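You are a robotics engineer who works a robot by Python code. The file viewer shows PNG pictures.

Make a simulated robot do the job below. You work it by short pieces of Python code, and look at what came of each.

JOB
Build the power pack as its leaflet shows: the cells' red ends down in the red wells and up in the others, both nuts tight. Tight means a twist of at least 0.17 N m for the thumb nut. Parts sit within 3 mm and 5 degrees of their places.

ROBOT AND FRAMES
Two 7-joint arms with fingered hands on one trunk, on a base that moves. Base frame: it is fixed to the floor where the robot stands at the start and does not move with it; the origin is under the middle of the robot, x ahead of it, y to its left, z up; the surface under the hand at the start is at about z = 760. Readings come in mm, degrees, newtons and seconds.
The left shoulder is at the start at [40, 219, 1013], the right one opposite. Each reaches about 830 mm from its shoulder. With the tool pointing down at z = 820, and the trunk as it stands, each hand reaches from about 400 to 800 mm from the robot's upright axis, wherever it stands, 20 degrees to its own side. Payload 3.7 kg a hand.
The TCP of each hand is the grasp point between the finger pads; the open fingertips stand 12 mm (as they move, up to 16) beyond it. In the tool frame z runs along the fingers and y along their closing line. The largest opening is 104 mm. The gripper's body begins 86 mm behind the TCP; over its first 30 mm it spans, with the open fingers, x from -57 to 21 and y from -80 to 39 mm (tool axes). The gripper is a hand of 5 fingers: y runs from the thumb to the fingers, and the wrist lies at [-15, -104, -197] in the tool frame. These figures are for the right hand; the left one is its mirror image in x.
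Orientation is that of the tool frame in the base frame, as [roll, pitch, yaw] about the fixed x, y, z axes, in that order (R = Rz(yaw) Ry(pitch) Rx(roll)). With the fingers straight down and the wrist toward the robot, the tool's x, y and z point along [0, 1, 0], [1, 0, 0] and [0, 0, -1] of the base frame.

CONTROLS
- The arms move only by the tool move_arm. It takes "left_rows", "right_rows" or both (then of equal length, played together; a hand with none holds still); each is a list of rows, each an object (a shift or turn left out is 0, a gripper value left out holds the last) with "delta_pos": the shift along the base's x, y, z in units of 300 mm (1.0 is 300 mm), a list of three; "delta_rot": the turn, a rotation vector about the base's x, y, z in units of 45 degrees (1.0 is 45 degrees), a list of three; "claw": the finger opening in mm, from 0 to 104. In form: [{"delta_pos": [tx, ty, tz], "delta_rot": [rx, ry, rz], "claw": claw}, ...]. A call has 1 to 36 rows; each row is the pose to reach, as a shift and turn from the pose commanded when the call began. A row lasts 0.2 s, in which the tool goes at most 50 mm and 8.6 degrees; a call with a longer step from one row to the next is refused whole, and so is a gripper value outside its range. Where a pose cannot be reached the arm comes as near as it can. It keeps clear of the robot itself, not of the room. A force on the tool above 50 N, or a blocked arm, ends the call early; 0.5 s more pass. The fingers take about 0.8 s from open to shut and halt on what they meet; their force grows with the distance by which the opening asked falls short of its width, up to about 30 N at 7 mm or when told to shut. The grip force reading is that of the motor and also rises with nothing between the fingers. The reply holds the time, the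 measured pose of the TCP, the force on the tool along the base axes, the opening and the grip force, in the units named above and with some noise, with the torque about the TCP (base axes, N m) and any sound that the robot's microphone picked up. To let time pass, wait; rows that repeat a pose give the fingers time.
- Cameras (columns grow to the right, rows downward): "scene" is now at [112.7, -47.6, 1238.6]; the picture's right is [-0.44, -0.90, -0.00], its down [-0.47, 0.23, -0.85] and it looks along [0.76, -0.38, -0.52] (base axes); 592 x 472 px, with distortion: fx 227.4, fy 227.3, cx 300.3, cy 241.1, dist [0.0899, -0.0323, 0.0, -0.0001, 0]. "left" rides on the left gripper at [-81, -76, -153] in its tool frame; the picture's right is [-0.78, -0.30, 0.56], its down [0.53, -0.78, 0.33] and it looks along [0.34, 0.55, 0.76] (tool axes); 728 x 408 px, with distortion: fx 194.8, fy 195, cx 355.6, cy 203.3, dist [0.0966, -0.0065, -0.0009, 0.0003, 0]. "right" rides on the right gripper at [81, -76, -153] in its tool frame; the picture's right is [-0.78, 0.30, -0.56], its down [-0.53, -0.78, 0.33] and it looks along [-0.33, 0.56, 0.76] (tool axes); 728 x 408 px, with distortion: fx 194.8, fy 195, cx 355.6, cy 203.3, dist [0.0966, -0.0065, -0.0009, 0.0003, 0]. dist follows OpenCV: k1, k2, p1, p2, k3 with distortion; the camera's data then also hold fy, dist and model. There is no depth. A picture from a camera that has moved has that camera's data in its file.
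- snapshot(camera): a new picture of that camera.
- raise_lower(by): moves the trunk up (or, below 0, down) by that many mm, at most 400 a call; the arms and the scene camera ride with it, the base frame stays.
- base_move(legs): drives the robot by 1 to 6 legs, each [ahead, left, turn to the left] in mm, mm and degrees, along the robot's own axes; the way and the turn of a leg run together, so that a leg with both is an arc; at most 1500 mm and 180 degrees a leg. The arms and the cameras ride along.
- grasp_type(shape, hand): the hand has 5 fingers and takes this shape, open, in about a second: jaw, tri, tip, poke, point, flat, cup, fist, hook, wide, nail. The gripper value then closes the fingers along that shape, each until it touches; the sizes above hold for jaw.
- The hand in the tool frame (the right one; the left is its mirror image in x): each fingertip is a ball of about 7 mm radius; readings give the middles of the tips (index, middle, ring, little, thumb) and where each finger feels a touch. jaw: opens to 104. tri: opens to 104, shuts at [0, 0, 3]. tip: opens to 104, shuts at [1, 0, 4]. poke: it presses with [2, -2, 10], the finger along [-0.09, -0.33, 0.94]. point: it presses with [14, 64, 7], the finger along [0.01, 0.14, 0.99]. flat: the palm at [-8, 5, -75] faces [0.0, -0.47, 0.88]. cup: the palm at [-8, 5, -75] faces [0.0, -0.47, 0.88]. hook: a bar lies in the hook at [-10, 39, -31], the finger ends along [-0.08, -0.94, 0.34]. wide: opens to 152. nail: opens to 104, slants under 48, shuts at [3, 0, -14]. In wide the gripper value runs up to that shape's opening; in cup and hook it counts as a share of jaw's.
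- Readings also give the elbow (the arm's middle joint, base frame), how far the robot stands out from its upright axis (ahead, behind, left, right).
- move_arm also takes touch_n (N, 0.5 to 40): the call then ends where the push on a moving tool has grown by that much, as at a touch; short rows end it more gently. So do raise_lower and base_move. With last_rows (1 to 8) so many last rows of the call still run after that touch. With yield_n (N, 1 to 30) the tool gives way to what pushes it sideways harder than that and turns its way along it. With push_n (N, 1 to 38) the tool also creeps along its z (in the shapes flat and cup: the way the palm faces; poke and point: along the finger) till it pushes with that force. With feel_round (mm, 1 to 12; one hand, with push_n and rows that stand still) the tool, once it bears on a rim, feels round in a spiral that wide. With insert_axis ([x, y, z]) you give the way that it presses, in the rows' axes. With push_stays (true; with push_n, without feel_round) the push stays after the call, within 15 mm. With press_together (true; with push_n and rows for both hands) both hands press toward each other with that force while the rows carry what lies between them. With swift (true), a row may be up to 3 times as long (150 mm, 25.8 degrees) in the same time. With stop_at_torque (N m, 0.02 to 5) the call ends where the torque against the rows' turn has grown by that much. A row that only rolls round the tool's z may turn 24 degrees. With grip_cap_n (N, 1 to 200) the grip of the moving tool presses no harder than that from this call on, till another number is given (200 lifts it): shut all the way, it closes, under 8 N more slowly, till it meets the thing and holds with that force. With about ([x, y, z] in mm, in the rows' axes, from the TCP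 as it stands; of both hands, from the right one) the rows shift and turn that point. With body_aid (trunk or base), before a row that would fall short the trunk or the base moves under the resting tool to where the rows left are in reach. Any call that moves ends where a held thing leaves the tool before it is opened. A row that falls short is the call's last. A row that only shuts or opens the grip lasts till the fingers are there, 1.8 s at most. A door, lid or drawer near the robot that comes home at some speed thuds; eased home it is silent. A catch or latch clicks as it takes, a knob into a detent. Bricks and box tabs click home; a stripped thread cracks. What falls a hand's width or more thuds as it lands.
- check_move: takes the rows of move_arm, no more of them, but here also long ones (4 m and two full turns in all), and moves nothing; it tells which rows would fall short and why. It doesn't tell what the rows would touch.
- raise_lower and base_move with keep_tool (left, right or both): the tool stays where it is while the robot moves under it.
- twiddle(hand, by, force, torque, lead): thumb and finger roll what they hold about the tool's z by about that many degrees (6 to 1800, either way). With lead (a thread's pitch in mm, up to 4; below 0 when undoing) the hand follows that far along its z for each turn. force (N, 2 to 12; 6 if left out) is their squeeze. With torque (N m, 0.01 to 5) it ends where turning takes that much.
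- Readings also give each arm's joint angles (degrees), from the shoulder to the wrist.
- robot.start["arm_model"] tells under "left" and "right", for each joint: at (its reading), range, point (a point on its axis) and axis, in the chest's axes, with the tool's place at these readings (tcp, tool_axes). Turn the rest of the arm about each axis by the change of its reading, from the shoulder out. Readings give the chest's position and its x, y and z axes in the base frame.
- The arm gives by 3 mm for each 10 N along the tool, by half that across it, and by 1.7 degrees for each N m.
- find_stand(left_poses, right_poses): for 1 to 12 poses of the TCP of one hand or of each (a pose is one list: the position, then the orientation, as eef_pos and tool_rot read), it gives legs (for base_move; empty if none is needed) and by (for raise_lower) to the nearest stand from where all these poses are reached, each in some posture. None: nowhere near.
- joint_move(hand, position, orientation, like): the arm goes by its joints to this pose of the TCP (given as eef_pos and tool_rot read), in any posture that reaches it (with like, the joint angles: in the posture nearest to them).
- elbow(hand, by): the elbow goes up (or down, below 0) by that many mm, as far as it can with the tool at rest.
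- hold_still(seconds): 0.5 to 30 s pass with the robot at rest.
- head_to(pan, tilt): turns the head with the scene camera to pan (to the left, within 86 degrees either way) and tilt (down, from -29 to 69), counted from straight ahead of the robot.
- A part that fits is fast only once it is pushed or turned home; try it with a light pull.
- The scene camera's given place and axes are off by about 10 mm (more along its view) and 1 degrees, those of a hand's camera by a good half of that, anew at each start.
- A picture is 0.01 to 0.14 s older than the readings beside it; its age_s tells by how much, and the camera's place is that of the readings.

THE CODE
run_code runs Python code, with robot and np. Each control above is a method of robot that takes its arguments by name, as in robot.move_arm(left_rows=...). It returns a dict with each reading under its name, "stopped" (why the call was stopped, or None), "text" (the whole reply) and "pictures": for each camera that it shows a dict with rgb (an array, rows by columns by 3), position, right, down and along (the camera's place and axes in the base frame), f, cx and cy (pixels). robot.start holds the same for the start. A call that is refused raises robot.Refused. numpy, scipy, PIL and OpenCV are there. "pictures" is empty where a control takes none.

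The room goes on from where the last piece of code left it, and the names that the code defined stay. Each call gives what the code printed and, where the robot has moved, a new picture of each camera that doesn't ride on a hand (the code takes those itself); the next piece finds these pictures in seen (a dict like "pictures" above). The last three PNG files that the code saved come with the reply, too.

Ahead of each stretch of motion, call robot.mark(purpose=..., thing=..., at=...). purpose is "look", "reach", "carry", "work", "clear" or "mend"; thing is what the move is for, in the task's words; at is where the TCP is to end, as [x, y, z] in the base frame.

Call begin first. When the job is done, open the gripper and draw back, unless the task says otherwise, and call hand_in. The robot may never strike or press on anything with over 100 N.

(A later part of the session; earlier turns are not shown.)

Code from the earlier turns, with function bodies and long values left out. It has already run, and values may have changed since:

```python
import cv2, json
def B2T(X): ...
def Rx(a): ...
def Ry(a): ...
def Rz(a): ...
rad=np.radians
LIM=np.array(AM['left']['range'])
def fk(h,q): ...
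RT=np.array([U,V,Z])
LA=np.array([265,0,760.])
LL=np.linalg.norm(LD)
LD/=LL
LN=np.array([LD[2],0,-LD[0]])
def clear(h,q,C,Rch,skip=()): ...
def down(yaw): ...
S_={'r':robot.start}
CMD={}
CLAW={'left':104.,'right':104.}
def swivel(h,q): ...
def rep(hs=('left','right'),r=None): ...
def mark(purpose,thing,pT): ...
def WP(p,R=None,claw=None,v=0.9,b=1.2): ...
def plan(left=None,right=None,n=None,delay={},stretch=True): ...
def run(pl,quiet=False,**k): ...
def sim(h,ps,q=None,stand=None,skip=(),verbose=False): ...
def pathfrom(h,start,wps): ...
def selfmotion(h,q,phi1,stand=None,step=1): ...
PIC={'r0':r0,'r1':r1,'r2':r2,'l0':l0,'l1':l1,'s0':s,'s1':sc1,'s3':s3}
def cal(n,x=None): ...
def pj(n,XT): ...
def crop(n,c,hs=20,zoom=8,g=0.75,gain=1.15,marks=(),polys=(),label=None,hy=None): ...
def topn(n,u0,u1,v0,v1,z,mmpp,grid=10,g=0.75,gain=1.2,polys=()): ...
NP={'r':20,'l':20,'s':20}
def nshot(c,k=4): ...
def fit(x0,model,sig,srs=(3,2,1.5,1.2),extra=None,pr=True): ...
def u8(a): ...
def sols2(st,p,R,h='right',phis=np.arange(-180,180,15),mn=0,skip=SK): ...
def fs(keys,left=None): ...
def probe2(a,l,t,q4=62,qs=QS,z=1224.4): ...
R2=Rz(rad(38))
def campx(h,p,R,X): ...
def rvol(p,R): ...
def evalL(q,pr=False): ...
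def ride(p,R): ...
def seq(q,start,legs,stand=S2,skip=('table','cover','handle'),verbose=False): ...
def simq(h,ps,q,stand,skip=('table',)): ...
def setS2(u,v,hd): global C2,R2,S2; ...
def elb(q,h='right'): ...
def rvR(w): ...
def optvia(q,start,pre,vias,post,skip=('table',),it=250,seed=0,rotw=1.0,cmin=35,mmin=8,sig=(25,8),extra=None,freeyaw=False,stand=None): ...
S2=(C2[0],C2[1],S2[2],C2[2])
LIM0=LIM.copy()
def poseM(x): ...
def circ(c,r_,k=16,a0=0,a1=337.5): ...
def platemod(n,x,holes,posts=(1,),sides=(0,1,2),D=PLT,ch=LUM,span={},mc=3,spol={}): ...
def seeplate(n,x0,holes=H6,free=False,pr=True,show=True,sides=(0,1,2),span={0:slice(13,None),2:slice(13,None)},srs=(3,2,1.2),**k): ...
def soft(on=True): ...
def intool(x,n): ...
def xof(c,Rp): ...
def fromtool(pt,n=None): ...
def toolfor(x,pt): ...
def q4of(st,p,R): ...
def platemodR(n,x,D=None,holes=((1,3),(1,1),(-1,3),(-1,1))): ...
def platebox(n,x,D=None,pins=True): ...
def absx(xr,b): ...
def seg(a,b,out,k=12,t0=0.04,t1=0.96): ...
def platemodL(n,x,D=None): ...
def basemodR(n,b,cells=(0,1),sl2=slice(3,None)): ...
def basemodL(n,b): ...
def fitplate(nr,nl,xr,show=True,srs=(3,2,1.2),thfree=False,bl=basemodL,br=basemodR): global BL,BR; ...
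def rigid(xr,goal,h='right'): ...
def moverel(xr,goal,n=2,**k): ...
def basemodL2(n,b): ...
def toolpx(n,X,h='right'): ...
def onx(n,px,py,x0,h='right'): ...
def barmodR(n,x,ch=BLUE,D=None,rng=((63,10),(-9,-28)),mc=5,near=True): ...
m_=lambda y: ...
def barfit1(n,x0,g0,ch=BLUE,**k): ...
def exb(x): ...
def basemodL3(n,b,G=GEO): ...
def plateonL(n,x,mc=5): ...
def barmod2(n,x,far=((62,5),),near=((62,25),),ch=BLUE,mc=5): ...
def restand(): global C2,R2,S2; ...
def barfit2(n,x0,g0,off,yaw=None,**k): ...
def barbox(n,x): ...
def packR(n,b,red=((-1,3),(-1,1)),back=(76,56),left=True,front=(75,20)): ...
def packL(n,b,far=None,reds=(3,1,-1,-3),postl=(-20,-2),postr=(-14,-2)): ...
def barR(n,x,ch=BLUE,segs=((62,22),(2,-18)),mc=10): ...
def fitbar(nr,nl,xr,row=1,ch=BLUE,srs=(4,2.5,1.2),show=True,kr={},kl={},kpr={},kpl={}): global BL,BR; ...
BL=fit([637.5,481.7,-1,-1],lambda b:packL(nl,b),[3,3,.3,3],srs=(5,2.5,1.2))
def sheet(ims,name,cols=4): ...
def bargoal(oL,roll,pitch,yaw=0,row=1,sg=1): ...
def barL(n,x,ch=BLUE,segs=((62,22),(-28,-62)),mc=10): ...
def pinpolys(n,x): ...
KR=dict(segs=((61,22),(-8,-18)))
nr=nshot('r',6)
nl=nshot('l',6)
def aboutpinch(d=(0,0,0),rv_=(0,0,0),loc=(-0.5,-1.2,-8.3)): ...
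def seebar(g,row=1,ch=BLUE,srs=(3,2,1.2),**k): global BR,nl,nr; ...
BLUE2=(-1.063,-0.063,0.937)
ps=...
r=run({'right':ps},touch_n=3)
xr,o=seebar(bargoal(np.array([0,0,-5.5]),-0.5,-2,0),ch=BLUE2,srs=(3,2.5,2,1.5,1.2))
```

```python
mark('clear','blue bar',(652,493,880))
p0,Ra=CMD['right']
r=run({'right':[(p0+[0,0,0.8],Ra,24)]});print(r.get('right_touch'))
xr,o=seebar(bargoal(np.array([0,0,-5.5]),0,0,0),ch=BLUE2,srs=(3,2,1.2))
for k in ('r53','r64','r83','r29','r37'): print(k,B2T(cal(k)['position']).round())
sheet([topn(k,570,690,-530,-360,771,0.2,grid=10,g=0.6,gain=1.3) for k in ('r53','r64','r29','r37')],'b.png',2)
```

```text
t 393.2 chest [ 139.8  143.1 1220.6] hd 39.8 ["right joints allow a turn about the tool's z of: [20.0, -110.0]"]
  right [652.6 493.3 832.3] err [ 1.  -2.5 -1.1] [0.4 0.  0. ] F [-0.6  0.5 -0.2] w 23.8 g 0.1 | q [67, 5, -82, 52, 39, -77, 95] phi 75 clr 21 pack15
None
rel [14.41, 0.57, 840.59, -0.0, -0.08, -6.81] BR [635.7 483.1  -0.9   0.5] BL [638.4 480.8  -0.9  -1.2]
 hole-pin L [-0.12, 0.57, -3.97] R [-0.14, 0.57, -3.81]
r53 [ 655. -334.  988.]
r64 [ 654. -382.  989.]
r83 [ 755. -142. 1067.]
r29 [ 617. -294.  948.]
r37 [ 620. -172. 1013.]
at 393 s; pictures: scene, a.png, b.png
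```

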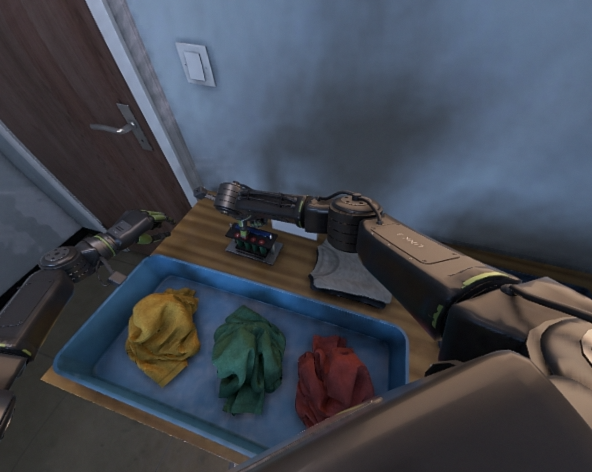

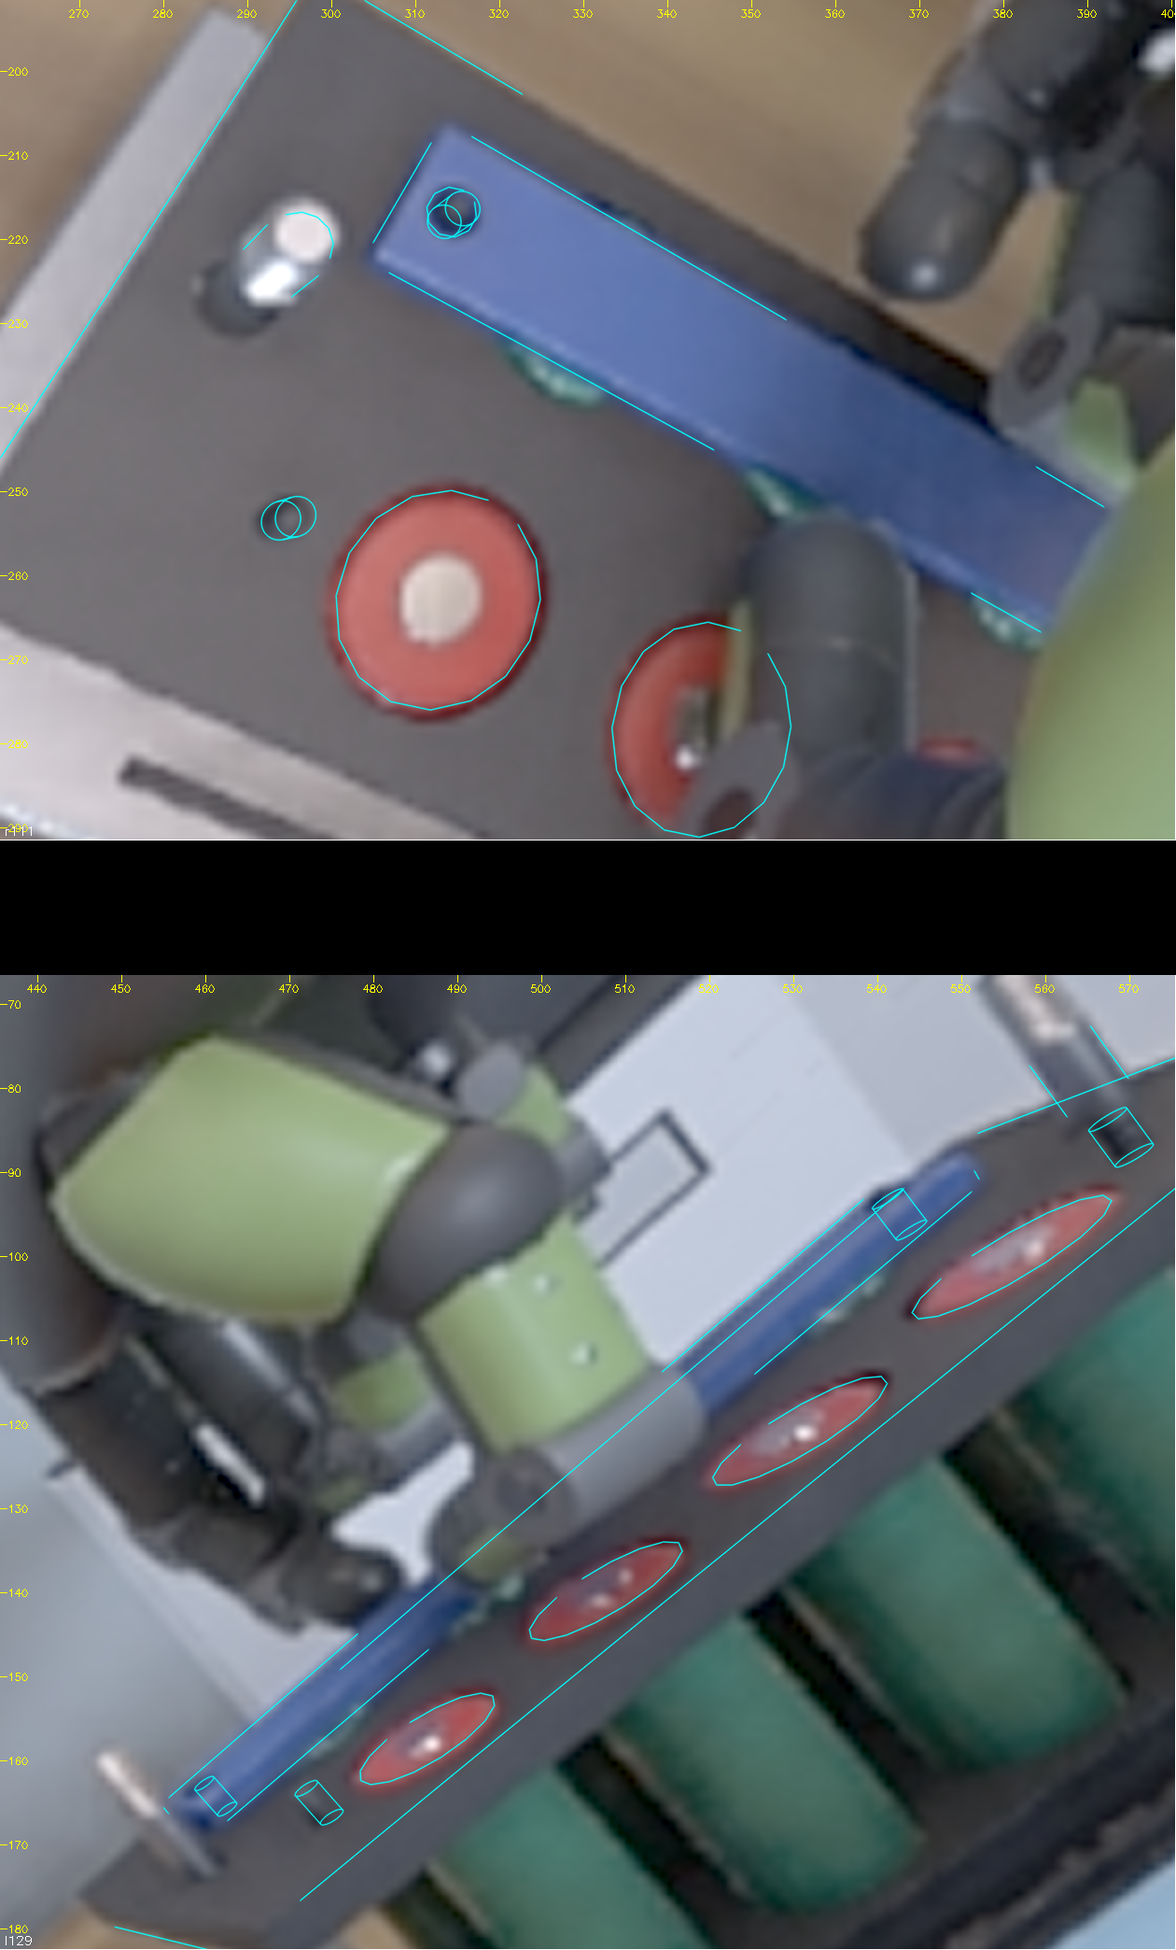

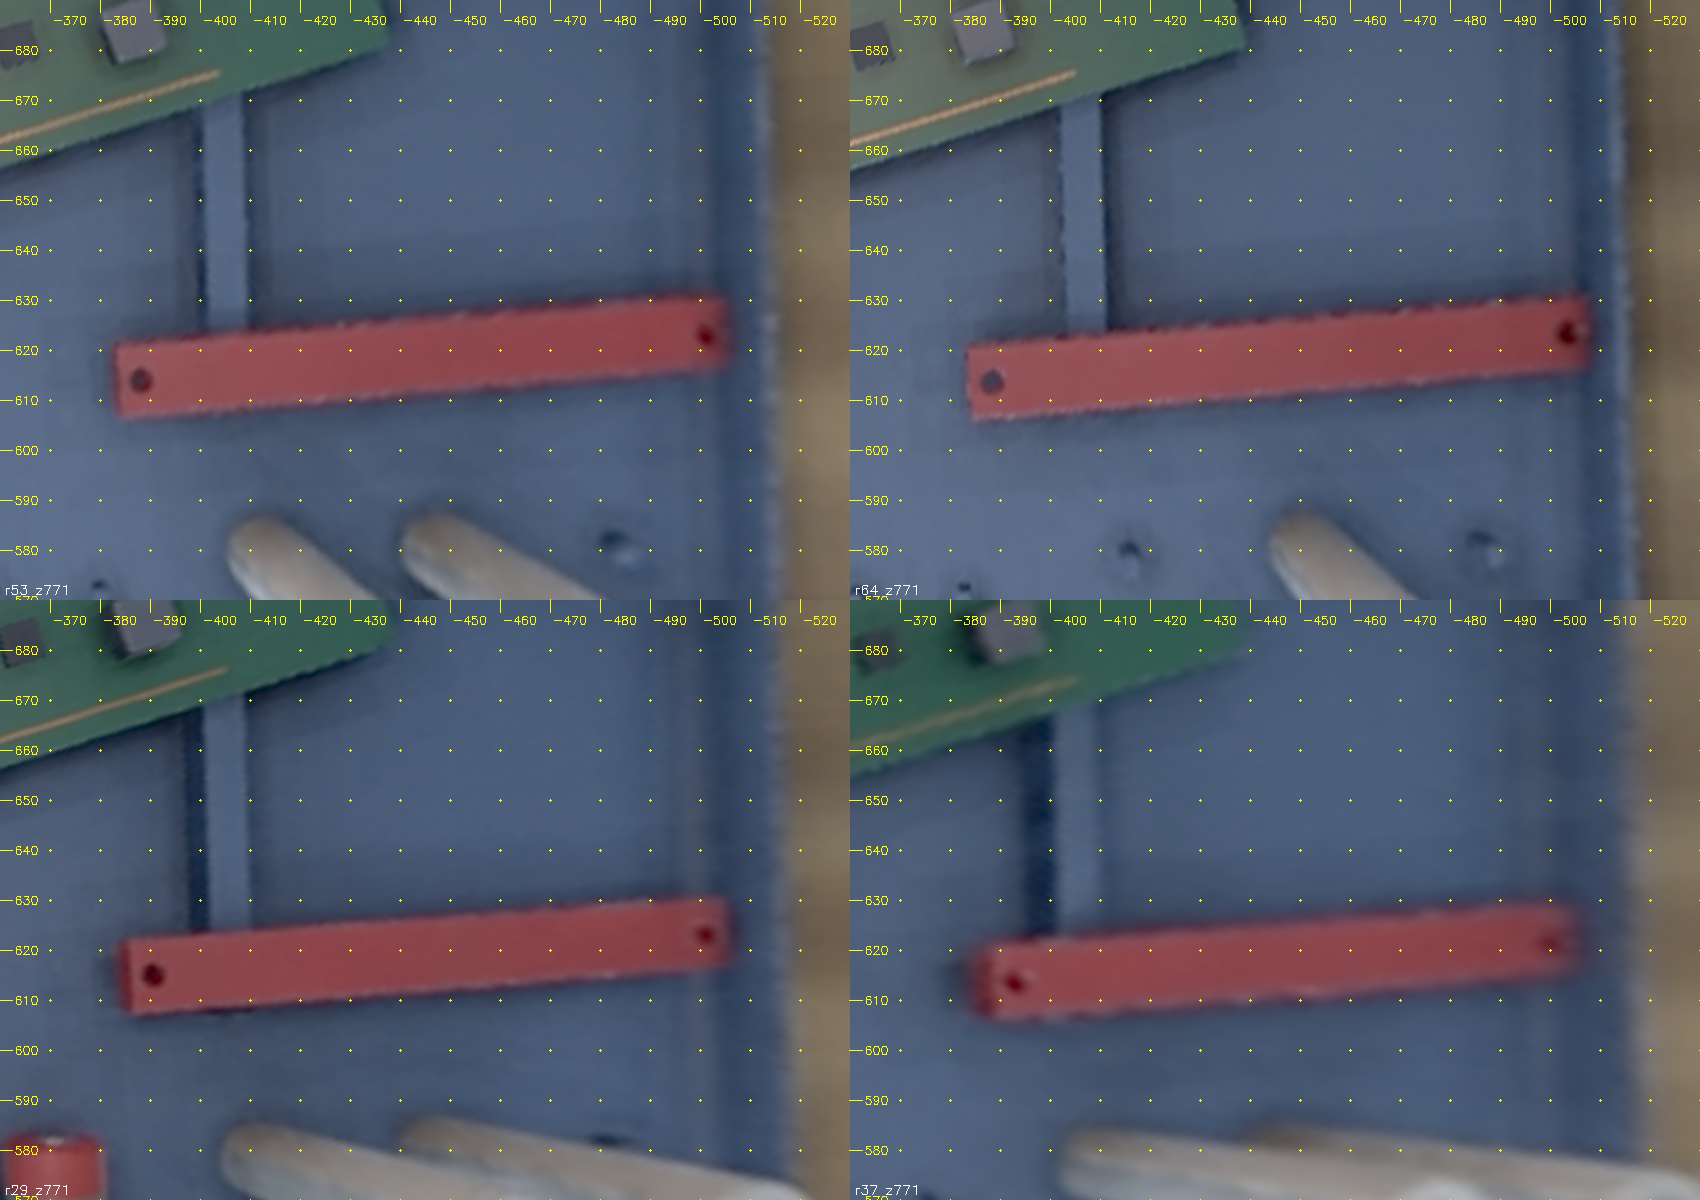

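```python
restand();q0=np.array(S_['r']['right_joint angles']);print(S2)
RB=Rz(rad(4))@Rx(rad(4.5))
for nm,p_,R_ in (('yaw4',(617.5,-436,764),down(4)),('yaw4 slope',(617.5,-436,764),RB@down(0)),('yaw4 pitch8',(617.5,-436,764),Ry(rad(8))@down(4)),('yaw4 left6',(617.5,-436,764),Rx(rad(-6))@down(4))):
    print(nm);LIM[:]=LIM0;sols2(S2,p_,R_,phis=np.r_[np.arange(-100,-49,5),np.arange(120,200,10)],mn=5,skip=('table',));soft()
```

```text
(np.float64(139.75667725938823), np.float64(143.1201284285869), np.float64(39.834016985407075), np.float64(1220.6))
yaw4
   phi -60 [15, 51, 146, 52, -15, -83, -100] 7 leaf3 m 1
yaw4 slope
yaw4 pitch8
   phi -65 [19, 54, 145, 50, -27, -80, -97] 23 leaf3 m 2
   phi -65 [19, 54, 145, 50, 153, 80, 83] 23 leaf3 m 2
   phi -60 [17, 53, 142, 50, -23, -81, -95] 15 leaf3 m 5
   phi -60 [17, 53, 142, 50, 157, 81, 85] 15 leaf3 m 5
   phi -55 [15, 51, 139, 50, -19, -81, -93] 8 leaf3 m 8
   phi -55 [15, 51, 139, 50, 161, 81, 87] 8 leaf3 m 3
yaw4 left6
   phi -70 [25, 52, 147, 60, -21, -79, -110] 25 leaf3 m 0
   phi -70 [25, 52, 147, 60, 159, 79, 70] 25 leaf3 m 0
   phi -65 [23, 50, 144, 60, -17, -80, -107] 16 leaf3 m 3
   phi -65 [23, 50, 144, 60, 163, 80, 73] 16 leaf3 m 1
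   phi -60 [21, 48, 141, 60, -13, -81, -105] 8 leaf3 m 6
at 393 s; pictures: none, as the robot has not moved
```

```python
S3=(140,42,39.8,1220.6);S4=(140,102,39.8,1220.6)
def ride2(pose,sa,sb):
    Rr=Rz(rad(sb[2]-sa[2]));return np.array([sb[0],sb[1],sb[3]])+Rr@(pose[0]-np.array([sa[0],sa[1],sa[3]])),Rr@pose[1]
p0,Ra=CMD['right']
up=plan(right=[WP(p0+[0,0,40],v=0.55,b=0.3),WP((665,400,905),down(-15))])['right'];qa=sim('right',up,skip=('table','pack'))
sa=ride2(up[-1][:2],S2,S3);Rr_=Rz(rad(4))@Rx(rad(2))@down(180);pr_=np.array([619,-457,762.])
print(q4of(S3,pr_,Rr_))
post_=[WP(pr_+[2,12,70],Rr_),WP(pr_+[0,0,14],Rr_,v=0.5)]
for seed,vv in ((0,[((680,50,900),down(-65)),((660,-230,880),down(-130))]),(1,[((640,50,930),down(-65)),((600,-230,900),down(-130))])):
    w=optvia(qa,sa,[],vv,post_,seed=seed,it=120,mmin=0,cmin=45,skip=('table',),freeyaw=True,stand=S3,rotw=3)
    ps=pathfrom('right',sa,w);qb=sim('right',ps,qa,S3,('table',),verbose=3)
    ps2=pathfrom('right',ps[-1][:2],[WP(pr_,Rr_),WP(pr_+[0,0,25],Rr_,v=.3),WP(pr_+[0,30,60],Rr_,v=.4)]);qc=sim('right',ps2,qb,S3,('table',))
    sb=ride2(ps2[-1][:2],S3,S4)
    seq(qc,sb,[('base',[WP((650,-170,870),down(-130)),WP((660,120,900),down(-60)),WP((630,420,900),down(-5)),WP((622,493,890),down(-1)),WP((622,493,833),down(-1))])],S4,('table','pack'),verbose=3)
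```

```text
sim right 6 rows: clr 70 cover15 @0 lim 6@5 err 0.1 dq 9 end [70, 19, -82, 79, 37, -102, 111] phi 77
(np.float64(33.96066978500847), np.float64(595.130092987182))
cost 27.0 rows 24 clr 44 m 0 err 1.6 dq 16 ([0, 81, -58, 39, 121, -84, 157], 145) [[708, 33, 904, 10, -1, -1], [672, -210, 893, 1, 1, 3]]
    0 [667.2 287.5 905. ] [  70   21  -82   81   37 -103  113] phi 77 95 leaf1 err 0.0
    3 [684.5 179.4 904.6] [  70   37  -84   95   48 -107  134] phi 83 100 leaf1 err 0.0
    6 [702.8  60.7 904. ] [  68   56  -82  105   56 -106  150] phi 87 107 leaf1 err 0.0
    9 [697.6 -38.2 900.7] [  67   68  -83  107   66 -107  163] phi 93 87 wall16 err 0.0
    12 [ 684.1 -129.3  896.3] [  52   79  -68  102   76 -107  164] phi 95 62 wall16 err 7.6
    15 [ 668.7 -224.1  887.8] [  27   85  -49   90   86 -108  166] phi 103 51 wall16 err 11.2
    18 [ 645.2 -333.7  860.7] [ 14  94 -55  75 105 -93 166] phi 127 61 shelf5 err 8.6
    21 [ 621.8 -442.1  817.9] [ -3  91 -60  53 127 -81 161] phi 150 61 rwall16 err 0.0
 sim right 24 rows: clr 44 shelf5 @19 lim 0@14 err 11.2 dq 16 end [0, 81, -58, 39, 121, -84, 157] phi 145
 sim right 5 rows: clr 44 rwall16 @0 lim 1@4 err 0.0 dq 7 end [-4, 93, -59, 58, 128, -80, 164] phi 151
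base        0 [ 620.4 -358.   824.2] [-21  95 -45  61 130 -77 164] phi 154 89 shelf5 err 0.0
    3 [ 634.4 -269.2  845.8] [-46 116 -29  84 134 -61 164] phi 168 108 wall12 err 0.0
    6 [ 648.5 -171.2  868.3] [-54 137 -22  99 134 -50 164] phi 176 92 wall16 err 0.0
    9 [653.3 -75.7 879.8] [-54 138  -5 104 117 -59 165] phi 159 85 wall16 err 6.9
    12 [656.5  19.5 889.6] [-58 138  15 108 101 -68 166] phi 144 108 wall16 err 8.8
    15 [658.5 117.2 898.6] [-60 140  25 114  84 -64 165] phi 136 154 wall16 err 18.1
    18 [648.2 238.2 900. ] [-60 140  27 114  68 -41 154] phi 135 144 cover15 err 53.5
    21 [635.6 363.5 900. ] [-60 140  30 110  44 -22 153] phi 133 141 cover15 err 130.1
    24 [622.6 487.8 876.3] [-60 140  37 109  34 -22 148] phi 129 174 leaf0 err 239.3
 sim right 27 rows: clr 84 wall16 @8 lim 0@10 err 271.0 dq 17 end [-60, 140, 35, 109, 33, -22, 149] phi 130
cost 33.8 rows 25 clr 44 m 0 err 12.4 dq 16 ([105, 116, -139, 70, 93, -73, 166], 117) [[670, 91, 983, -15, 1, -15], [585, -233, 893, 4, -2, -6]]
    0 [665.5 292.1 907.4] [  70   19  -82   79   37 -104  112] phi 77 97 leaf1 err 0.1
    3 [666.9 228.2 931.4] [  89   21 -107   82   66 -106  137] phi 103 133 leaf0 err 0.0
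    6 [668.5 157.2 958.1] [ 100   22 -122   83   89 -107  153] phi 118 149 leaf0 err 0.1
    9 [664.7  77.1 975.6] [ 109   27 -136   85  107 -107  162] phi 129 105 wall16 err 4.7
    12 [634.6 -43.1 945.7] [ 110   53 -136   98  108 -104  165] phi 120 83 wall16 err 20.0
    15 [ 602.2 -166.1  911.3] [ 111   85 -136  104   99 -105  166] phi 108 74 shelf5 err 25.8
    18 [ 594.4 -289.4  876.4] [ 108  109 -128   97   88 -105  166] phi 101 90 leaf5 err 17.3
    21 [ 614.8 -409.   842.1] [ 115  115 -131   73   85 -101  166] phi 99 63 leaf5 err 14.6
    24 [ 619. -457.  776.] [ 105  116 -139   70   93  -73  166] phi 117 44 rwall16 err 32.2
 sim right 25 rows: clr 44 rwall16 @24 lim 0@13 err 32.2 dq 16 end [105, 116, -139, 70, 93, -73, 166] phi 117
 sim right 5 rows: clr 42 rwall16 @1 lim 0@0 err 32.7 dq 60 end [21, 92, -82, 57, 126, -81, 164] phi 148
base        0 [ 620.4 -358.   824.2] [-21  95 -44  61 130 -77 164] phi 154 89 shelf5 err 0.0
    3 [ 634.4 -269.2  845.8] [-46 116 -29  84 134 -61 164] phi 168 108 wall12 err 0.0
    6 [ 648.5 -171.2  868.3] [-54 137 -22  99 134 -50 164] phi 176 92 wall16 err 0.1
    9 [653.3 -75.7 879.8] [-54 138  -5 104 117 -60 165] phi 159 85 wall16 err 6.9
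    12 [656.5  19.5 889.6] [-58 138  15 108 101 -68 166] phi 144 108 wall16 err 8.9
    15 [658.5 117.2 898.6] [-60 140  25 114  84 -64 165] phi 136 154 wall16 err 18.1
    18 [648.2 238.2 900. ] [-60 140  27 114  68 -41 154] phi 135 144 cover15 err 53.5
    21 [635.6 363.5 900. ] [-60 140  30 110  44 -22 153] phi 133 141 cover15 err 130.1
    24 [622.6 487.8 876.3] [-60 140  37 109  34 -22 148] phi 129 174 leaf0 err 239.3
 sim right 27 rows: clr 84 wall16 @8 lim 0@10 err 271.0 dq 42 end [-60, 140, 35, 109, 33, -22, 149] phi 130
at 393 s; pictures: none, as the robot has not moved
```

```python
C3=np.array([S3[0],S3[1],S3[3]])
up=plan(right=[WP(p0+[0,0,40],v=0.55,b=0.3),WP((675,410,925),down(-5))])['right'];qa=sim('right',up,skip=('table','pack'));sa=ride2(up[-1][:2],S2,S3)
qe=selfmotion('right',qa,13)[-1];print(np.round(qe),C3+R2@fk('right',qe)[3],clear('right',qe,C3,R2))
for seed,vv in ((0,[((730,60,1010),down(-20)),((720,-170,980),down(-80)),((650,-370,900),down(-150))]),(1,[((720,60,980),down(-50)),((690,-170,950),down(-110)),((640,-370,880),down(-160))])):
    w=optvia(qe,sa,[],vv,post_,seed=seed,it=250,mmin=0,cmin=50,skip=('table',),freeyaw=True,stand=S3,rotw=1.5)
    ps=pathfrom('right',sa,w);qb=sim('right',ps,qe,S3,('table',),verbose=3)
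    ps2=pathfrom('right',ps[-1][:2],[WP(pr_,Rr_),WP(pr_+[0,0,25],Rr_,v=.3),WP(pr_+[0,30,60],Rr_,v=.4)]);qc=sim('right',ps2,qb,S3,('table',))
    sb=ride2(ps2[-1][:2],S3,S4)
    seq(qc,sb,[('base',[WP((690,-130,930),down(-110)),WP((710,130,980),down(-40)),WP((640,400,925),down(-5)),WP((622,493,890),down(-1)),WP((622,493,833),down(-1))])],S4,('table','pack'),verbose=3)
```

```text
sim right 6 rows: clr 70 cover15 @0 lim 11@5 err 0.1 dq 9 end [73, 21, -82, 81, 38, -97, 102] phi 79
[  41.   -3.  -23.   81.  -22. -104.   59.] [463.7  61.6 995.2] (np.float64(44.510218764472086), 'leaf', 2)
cost 31.8 rows 27 clr 44 m 1 err 0.4 dq 12 ([39, 47, 114, 39, -88, -96, 120], -62) [[753, 205, 935, -8, 12, -3], [702, -102, 938, 3, 6, -17], [606, -374, 866, 13, 7, -19]]
    0 [682.5 299.1 925.9] [  42   -3  -22   80  -21 -105   58] phi 13 44 leaf2 err 0.0
    3 [742.7 204.6 933.9] [  47  -10    8   71  -46 -106   43] phi -13 72 leaf2 err 0.0
    6 [736.6 107.8 935.7] [  45  -15   25   82  -66 -107   44] phi -28 75 bin5 err 0.0
    9 [721.1  13.8 936.6] [  45  -16   37   93  -77 -108   49] phi -36 57 wall16 err 0.0
    12 [705.2 -80.  936.8] [  47  -12   49   99  -83 -108   56] phi -41 47 wall16 err 0.0
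    15 [ 678.4 -168.9  920. ] [  51   -4   65   98  -88 -107   62] phi -48 51 wall16 err 0.0
    18 [ 648.  -255.4  897.1] [  54    9   80   90  -92 -107   71] phi -54 49 leaf2 err 0.0
    21 [ 617.5 -341.9  874.2] [  55   27   96   76  -96 -107   85] phi -62 59 leaf2 err 0.0
    24 [ 619.4 -443.8  817.3] [  46   43  108   51  -90 -100  112] phi -63 56 rwall16 err 0.0
 sim right 27 rows: clr 44 leaf2 @0 lim 1@9 err 1.0 dq 12 end [39, 47, 114, 39, -88, -96, 120] phi -62
 sim right 5 rows: clr 44 rwall16 @0 lim 9@4 err 0.1 dq 7 end [48, 39, 106, 58, -91, -100, 111] phi -64
base        0 [ 621.3 -359.3  825.5] [ 49  37 105  60 -91 -99 108] phi -63 57 leaf2 err 0.0
    3 [ 643.9 -284.   859.8] [ 55  19  93  82 -93 -95  89] phi -62 78 leaf2 err 0.0
    6 [ 668.8 -200.8  897.7] [ 58   2  84  96 -95 -90  73] phi -62 72 wall16 err 0.0
    9 [ 690.1 -117.   931.4] [ 60 -13  75 104 -95 -85  60] phi -63 63 wall16 err 0.0
    12 [697.6 -31.1 949. ] [  40  -15   44  110  -79 -103   49] phi -37 51 bin5 err 0.1
    15 [704.2  55.  965.6] [  35  -15   27  111  -70 -107   41] phi -28 36 bin5 err 0.0
    18 [702.3 155.6 973.5] [  33  -16   13  108  -59 -107   36] phi -20 31 bin5 err 0.7
    21 [670.1 284.  948.6] [  32  -16   -4   96  -48 -107   46] phi -11 32 bin5 err 0.0
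    24 [638.2 411.5 919.5] [  40  -16  -18   75  -34 -100   57] phi 0 58 bin5 err 0.0
    27 [622.  493.  845.5] [ 54 -16 -40  39 -13 -83  80] phi 25 91 bin14 err 0.0
 sim right 29 rows: clr 28 bin5 @19 lim 1@20 err 1.0 dq 15 end [54, -16, -43, 36, -11, -81, 81] phi 27
cost 32.3 rows 26 clr 42 m 1 err 0.2 dq 12 ([36, 46, 110, 39, -82, -98, 120], -56) [[750, 65, 953, -4, 9, -8], [677, -158, 947, 5, 3, 5], [688, -393, 871, 5, 2, -6]]
    0 [678.4 298.9 926.1] [  41   -3  -23   82  -22 -105   59] phi 13 42 leaf2 err 0.1
    3 [707.3 204.5 936.8] [  38  -14    3   86  -50 -107   49] phi -13 49 bin5 err 0.0
    6 [738.9 100.1 948.5] [  45  -16   24   85  -68 -107   48] phi -27 72 bin5 err 0.0
    9 [726.1  -8.2 950.9] [  47  -15   40   94  -80 -107   50] phi -38 49 wall16 err 0.0
    12 [ 690.2 -117.4  948.3] [  48  -11   53  104  -85 -107   52] phi -43 60 wall16 err 0.0
    15 [ 679.3 -214.4  929.3] [  50    1   66   99  -85 -107   63] phi -45 45 leaf2 err 0.0
    18 [ 683.8 -303.4  900.4] [  53   18   79   80  -87 -107   81] phi -50 46 leaf2 err 0.0
    21 [ 677.7 -394.5  867.5] [  52   39   92   53  -87 -107  106] phi -57 50 wall12 err 0.0
    24 [ 619.5 -454.4  788.2] [ 38  45 109  43 -82 -99 118] phi -56 45 leaf2 err 0.1
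 sim right 26 rows: clr 42 leaf2 @0 lim 1@5 err 0.7 dq 12 end [36, 46, 110, 39, -82, -98, 120] phi -56
 sim right 5 rows: clr 42 leaf2 @0 lim 6@4 err 0.1 dq 7 end [44, 39, 103, 58, -85, -103, 111] phi -57
base        0 [ 621.3 -359.3  825.5] [  45   37  101   60  -85 -103  108] phi -56 47 leaf2 err 0.0
    3 [ 643.9 -284.   859.8] [  50   19   89   82  -88 -100   89] phi -54 64 leaf2 err 0.0
    6 [ 668.8 -200.8  897.7] [ 53   3  78  96 -89 -96  73] phi -54 72 wall16 err 0.0
    9 [ 690.1 -117.   931.4] [ 54 -11  68 104 -90 -92  59] phi -54 63 wall16 err 0.0
    12 [697.6 -31.1 949. ] [  41  -15   45  110  -79 -102   49] phi -38 54 bin5 err 0.1
    15 [704.2  55.  965.6] [  35  -15   27  111  -69 -107   41] phi -27 35 bin5 err 0.0
    18 [702.3 155.6 973.5] [  33  -16   13  108  -59 -107   36] phi -20 31 bin5 err 0.7
    21 [670.1 284.  948.6] [  32  -16   -4   96  -48 -107   46] phi -11 32 bin5 err 0.0
    24 [638.2 411.5 919.5] [  40  -16  -18   75  -34 -100   58] phi 0 58 bin5 err 0.0
    27 [622.  493.  845.5] [ 54 -16 -40  39 -12 -83  80] phi 25 91 bin14 err 0.0
 sim right 29 rows: clr 28 bin5 @19 lim 1@20 err 1.0 dq 15 end [54, -16, -43, 36, -11, -81, 82] phi 28
at 393 s; pictures: none, as the robot has not moved
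```

```python
import inspect
import os,glob
print(NP, [k for k in PIC][:20])
print(sorted(glob.glob('*.png'),key=os.path.getmtime)[-40:])
rep()
```

```text
{'r': 111, 'l': 129, 's': 28} ['r0', 'r1', 'r2', 'l0', 'l1', 's0', 's1', 's3', 'r3', 's5', 'r4', 'r5', 'r6', 'r7', 'r8', 'r9', 'r10', 'l2', 'r11', 'l3']
['s.png', 'r.png', 'l.png', 'c.png', 'a.png', 'b.png']
t 393.2 chest [ 139.8  143.1 1220.6] hd 39.8 ["right joints allow a turn about the tool's z of: [20.0, -110.0]"]
  left [543.9 689.2 889.9] err [-2.2 -0.1 -0.7] [ 0.1 -0.1  0.1] F [-0.4  0.5 -0.2] w 19.3 g 0.0 | q [46, 30, -45, 52, 134, -40, -99] phi 57 clr 31 bin14
  right [652.6 493.3 832.3] err [ 1.  -2.5 -1.1] [0.4 0.  0. ] F [-0.6  0.5 -0.2] w 23.8 g 0.1 | q [67, 5, -82, 52, 39, -77, 95] phi 75 clr 21 pack15
at 393 s; pictures: none, as the robot has not moved
```

```python
res=[]
for n in PIC:
    try:
        P_=pj(n,[[419,-86,1025],[419,-514,1025],[300,-86,770],[300,-514,770]]);c=B2T(cal(n)['position']);h,w=PIC[n]['rgb'].shape[:2]
        al=RT@np.array(cal(n)['along']);d=np.array([380,-300,900])-c
        if d@al>0 and c[0]<420 and (P_[:,0]>-50).all() and (P_[:,0]<w+50).all(): res.append((np.linalg.norm(d),n,c.round(),P_.round().tolist()))
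    except Exception as e: pass
for r_ in sorted(res,key=lambda x:x[0])[:14]: print(r_)
```

```text
(np.float64(354.09032883797187), 'r0', array([ 333., -180., 1230.]), [[240.0, 157.0], [486.0, 495.0], [136.0, 268.0], [306.0, 485.0]])
(np.float64(522.9982599418826), 's0', array([ 122.,    4., 1239.]), [[352.0, 257.0], [627.0, 253.0], [352.0, 422.0], [600.0, 415.0]])
at 393 s; pictures: none, as the robot has not moved
```

```python
print(LA,LD,LN,LL)
def leafimg(n,mmpp=0.35):
    vs=np.arange(-80,-520,-mmpp);ss=np.arange(0,LL,mmpp)
    if LD[2]>0: ss=ss[::-1]
    V,S=np.meshgrid(vs,ss);X=LA+S[...,None]*LD;X[...,1]=V
    P_=pj(n,X.reshape(-1,3)).reshape(V.shape+(2,)).astype(np.float32)
    return cv2.remap(np.asarray(PIC[n]['rgb'],np.float32),P_[...,0],P_[...,1],cv2.INTER_CUBIC)
for n in ['s0','s1','s3','r0','r1','r2','r3']:
    print(n,B2T(cal(n)['position']).round())
sheet([np.clip(leafimg(n,0.5),0,255).astype(np.uint8) for n in ['s0','s1','s3','r0','r1','r2']],'a.png',2)
```

```text
[265.   0. 760.] [0.5 0.  0.9] [ 0.9  0.  -0.5] 308.86890422961
s0 [ 122.    4. 1239.]
s1 [ 227.  252. 1420.]
s3 [  60.   77. 1201.]
r0 [ 333. -180. 1230.]
r1 [ 467.   76. 1230.]
r2 [ 636.  -81. 1142.]
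r3 [622. -96. 962.]
at 393 s; pictures: a.png
```

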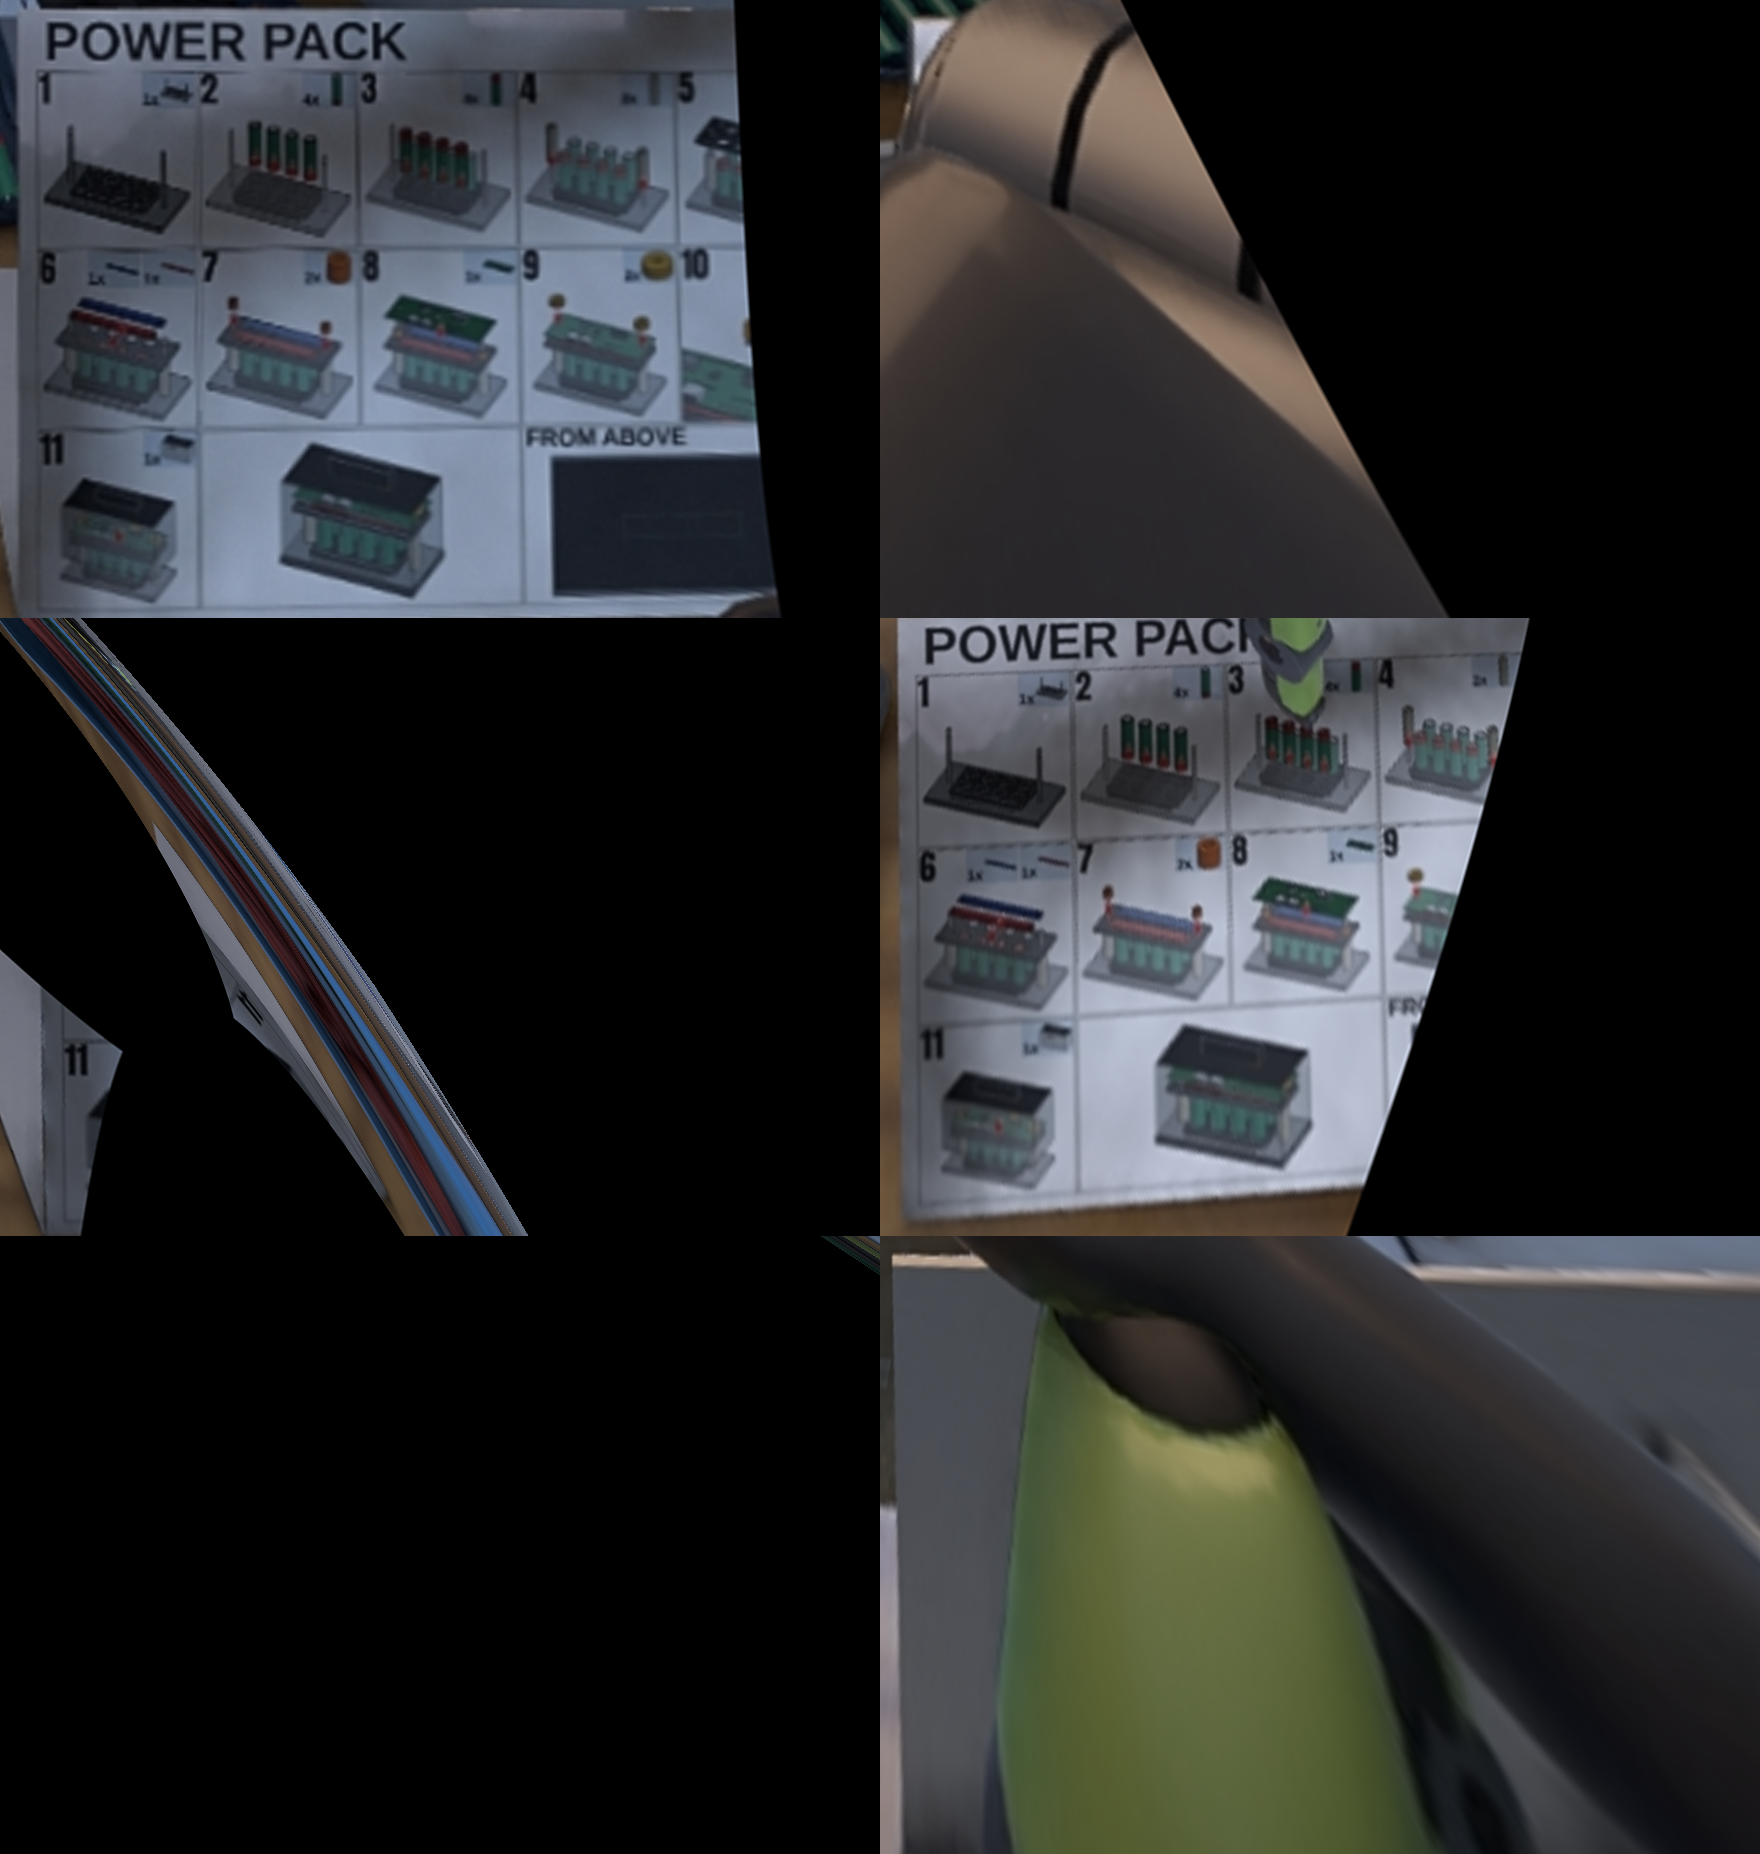

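```python
restand();print(S2,S3,S4,pr_,CMD['right'][0],CLAW)
p0=CMD['right'][0]
w1=[WP(p0+[0,0,40],v=.55,b=.3),WP((675,410,925),down(-5))]
q1,st1=seq(S_['r']['right_joint angles'],CMD['right'],[('rise',w1)],stand=S2,skip=('table','pack'),verbose=1)
```

```text
(np.float64(139.75667725938823), np.float64(143.1201284285869), np.float64(39.834016985407075), np.float64(1220.6)) (140, 42, 39.8, 1220.6) (140, 102, 39.8, 1220.6) [ 619. -457.  762.] [651.6 495.8 833.4] {'left': 22.0, 'right': 24.0}
rise        0 [651.6 495.8 843.1] [ 68   5 -82  52  39 -79  94] phi 75 70 cover15 err 0.1
    1 [651.9 494.9 866.1] [ 70   6 -81  55  40 -82  94] phi 75 85 cover15 err 0.0
    2 [658.6 470.2 888.8] [ 71  11 -81  65  40 -87  97] phi 76 99 cover15 err 0.0
    3 [667.1 438.8 907.7] [ 72  17 -82  74  39 -93 100] phi 78 112 cover15 err 0.0
    4 [672.8 418.1 920.1] [ 72  20 -82  79  38 -96 101] phi 78 121 cover15 err 0.0
    5 [675. 410. 925.] [ 73  21 -82  81  38 -97 102] phi 79 125 cover15 err 0.1
 sim right 6 rows: clr 70 cover15 @0 lim 11@5 err 0.1 dq 9 end [73, 21, -82, 81, 38, -97, 102] phi 79
at 393 s; pictures: none, as the robot has not moved
```

```python
qs_=selfmotion('right',q1,13);qlow=qs_[-1];print(np.round(qlow),swivel('right',qlow))
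C3=np.array([S3[0],S3[1],S3[3]]);R3=Rz(rad(S3[2]))
print([ (round(swivel('right',q)),round(clear('right',q,C3,R3,('table',))[0])) for q in qs_[::8]+[qlow]], 'elbow z',fk('right',q1)[3][2]+S3[3],fk('right',qlow)[3][2]+S3[3])
st3=ride2(st1,S2,S3);print(st3[0])
Rr_=Rz(rad(4))@Rx(rad(2))@down(180)
vias=[((753,205,935),down(-20)),((702,-102,938),down(-95)),((606,-374,866),down(-165))]
post=[WP(pr_+[0,0,60],Rr_,v=.7,b=.5),WP(pr_+[0,0,22],Rr_,v=.5)]
wgo=optvia(qlow,st3,[],vias,post,skip=('table',),it=300,stand=S3,cmin=35)
q2,st2=seq(qlow,st3,[('go',wgo)],stand=S3,skip=('table',),verbose=2)
```

```text
[  41.   -3.  -23.   81.  -22. -104.   59.] 12.999999999999998
[(79, 102), (71, 91), (63, 79), (55, 66), (47, 55), (39, 46), (31, 41), (23, 40), (15, 43), (13, 44)] elbow z 1133.8468394177291 994.3521210063166
[675.4 308.6 925. ]
cost 32.6 rows 27 clr 40 m 2 err 0.1 dq 12 ([40, 47, 114, 41, -88, -96, 119], -63) [[744, 239, 927, -7, 2, 5], [703, -97, 937, -12, 8, 2], [612, -375, 865, 1, 12, -6]]
go          0 [684.1 299.7 925.2] [  41   -3  -23   80  -22 -104   58] phi 13 43 leaf2 err 0.0
    2 [731.5 240.1 926.7] [  43   -1  -15   76  -29 -107   55] phi 10 43 leaf2 err 0.0
    4 [735.8 170.  928.8] [  39   -9    2   81  -52 -107   49] phi -9 48 bin5 err 0.0
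    6 [727.7 103.2 930.8] [  37  -13   13   87  -67 -107   50] phi -19 43 bin5 err 0.0
    8 [719.6  36.4 932.9] [  37  -15   23   91  -78 -107   53] phi -26 44 bin5 err 0.0
    10 [711.5 -30.4 934.9] [  39  -15   33   93  -86 -106   57] phi -31 47 bin5 err 0.0
    12 [701.7 -95.2 934.2] [  41  -12   43   93  -91 -106   62] phi -36 47 wall16 err 0.0
    14 [ 685.3 -152.2  922.7] [  44   -8   54   92  -95 -106   68] phi -41 42 wall16 err 0.0
    16 [ 667.2 -207.2  908.5] [  47   -2   66   89  -97 -106   76] phi -46 44 leaf2 err 0.0
    18 [ 649.2 -262.2  894.3] [  50    6   77   84  -99 -106   83] phi -51 40 leaf2 err 0.0
    20 [ 631.1 -317.2  880.2] [  53   17   87   76 -101 -106   93] phi -57 45 leaf2 err 0.0
    22 [ 615.3 -379.6  861. ] [  52   31   97   64  -99 -107  104] phi -61 56 leaf2 err 0.0
    24 [ 618.2 -446.8  824.7] [  46   44  107   51  -91 -100  112] phi -63 55 rwall16 err 0.0
    26 [ 619. -457.  784.] [ 40  47 114  41 -88 -96 119] phi -63 44 rwall16 err 0.0
 sim right 27 rows: clr 40 leaf2 @18 lim 1@8 err 0.1 dq 12 end [40, 47, 114, 41, -88, -96, 119] phi -63
at 393 s; pictures: none, as the robot has not moved
```

```python
mark('clear','blue bar',(675,410,925))
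r=run(plan(right=w1))
nr=nshot('r',6);nl=nshot('l',6)
BL=fit(BL,lambda b:packL(nl,b,far=(-60,-75)),[2,2,.3,2],srs=(3,2,1.2))
xb=np.array([14.9,0,838.5,0,0,0.])
pp=lambda n,b:pinpolys(n,[b[0],b[1],835.5+b[3],b[2],0,0])
sheet([crop(nl,pj(nl,[643,478,842])[0],70,10,hy=58,g=0.55),crop(nl,pj(nl,[643,478,842])[0],70,10,hy=58,g=0.55,polys=barbox(nl,absx(xb,BL))+pp(nl,BL))],'a.png',1)
sheet([crop(nr,pj(nr,[643,478,842])[0],80,8,hy=70,g=0.55)],'b.png',1)
```

```text
t 394.9 chest [ 139.5  141.7 1221.2] hd 39.8 ["right joints allow a turn about the tool's z of: [70.0, -160.0]"]
  right [676.9 407.6 924. ] err [ 1.9 -2.4 -1. ] [ 0.2 -0.1 -0.3] F [-0.2 -0.3 -1. ] w 24.1 g 0.1 | q [73, 21, -82, 81, 38, -98, 102] phi 79 clr 114 pack15
fit [638.4, 480.88, -0.92, -1.2] sd [0.51, 0.34, 0.17, 0.24] n 128/155 med 0.26
at 395 s; pictures: scene, a.png, b.png
```

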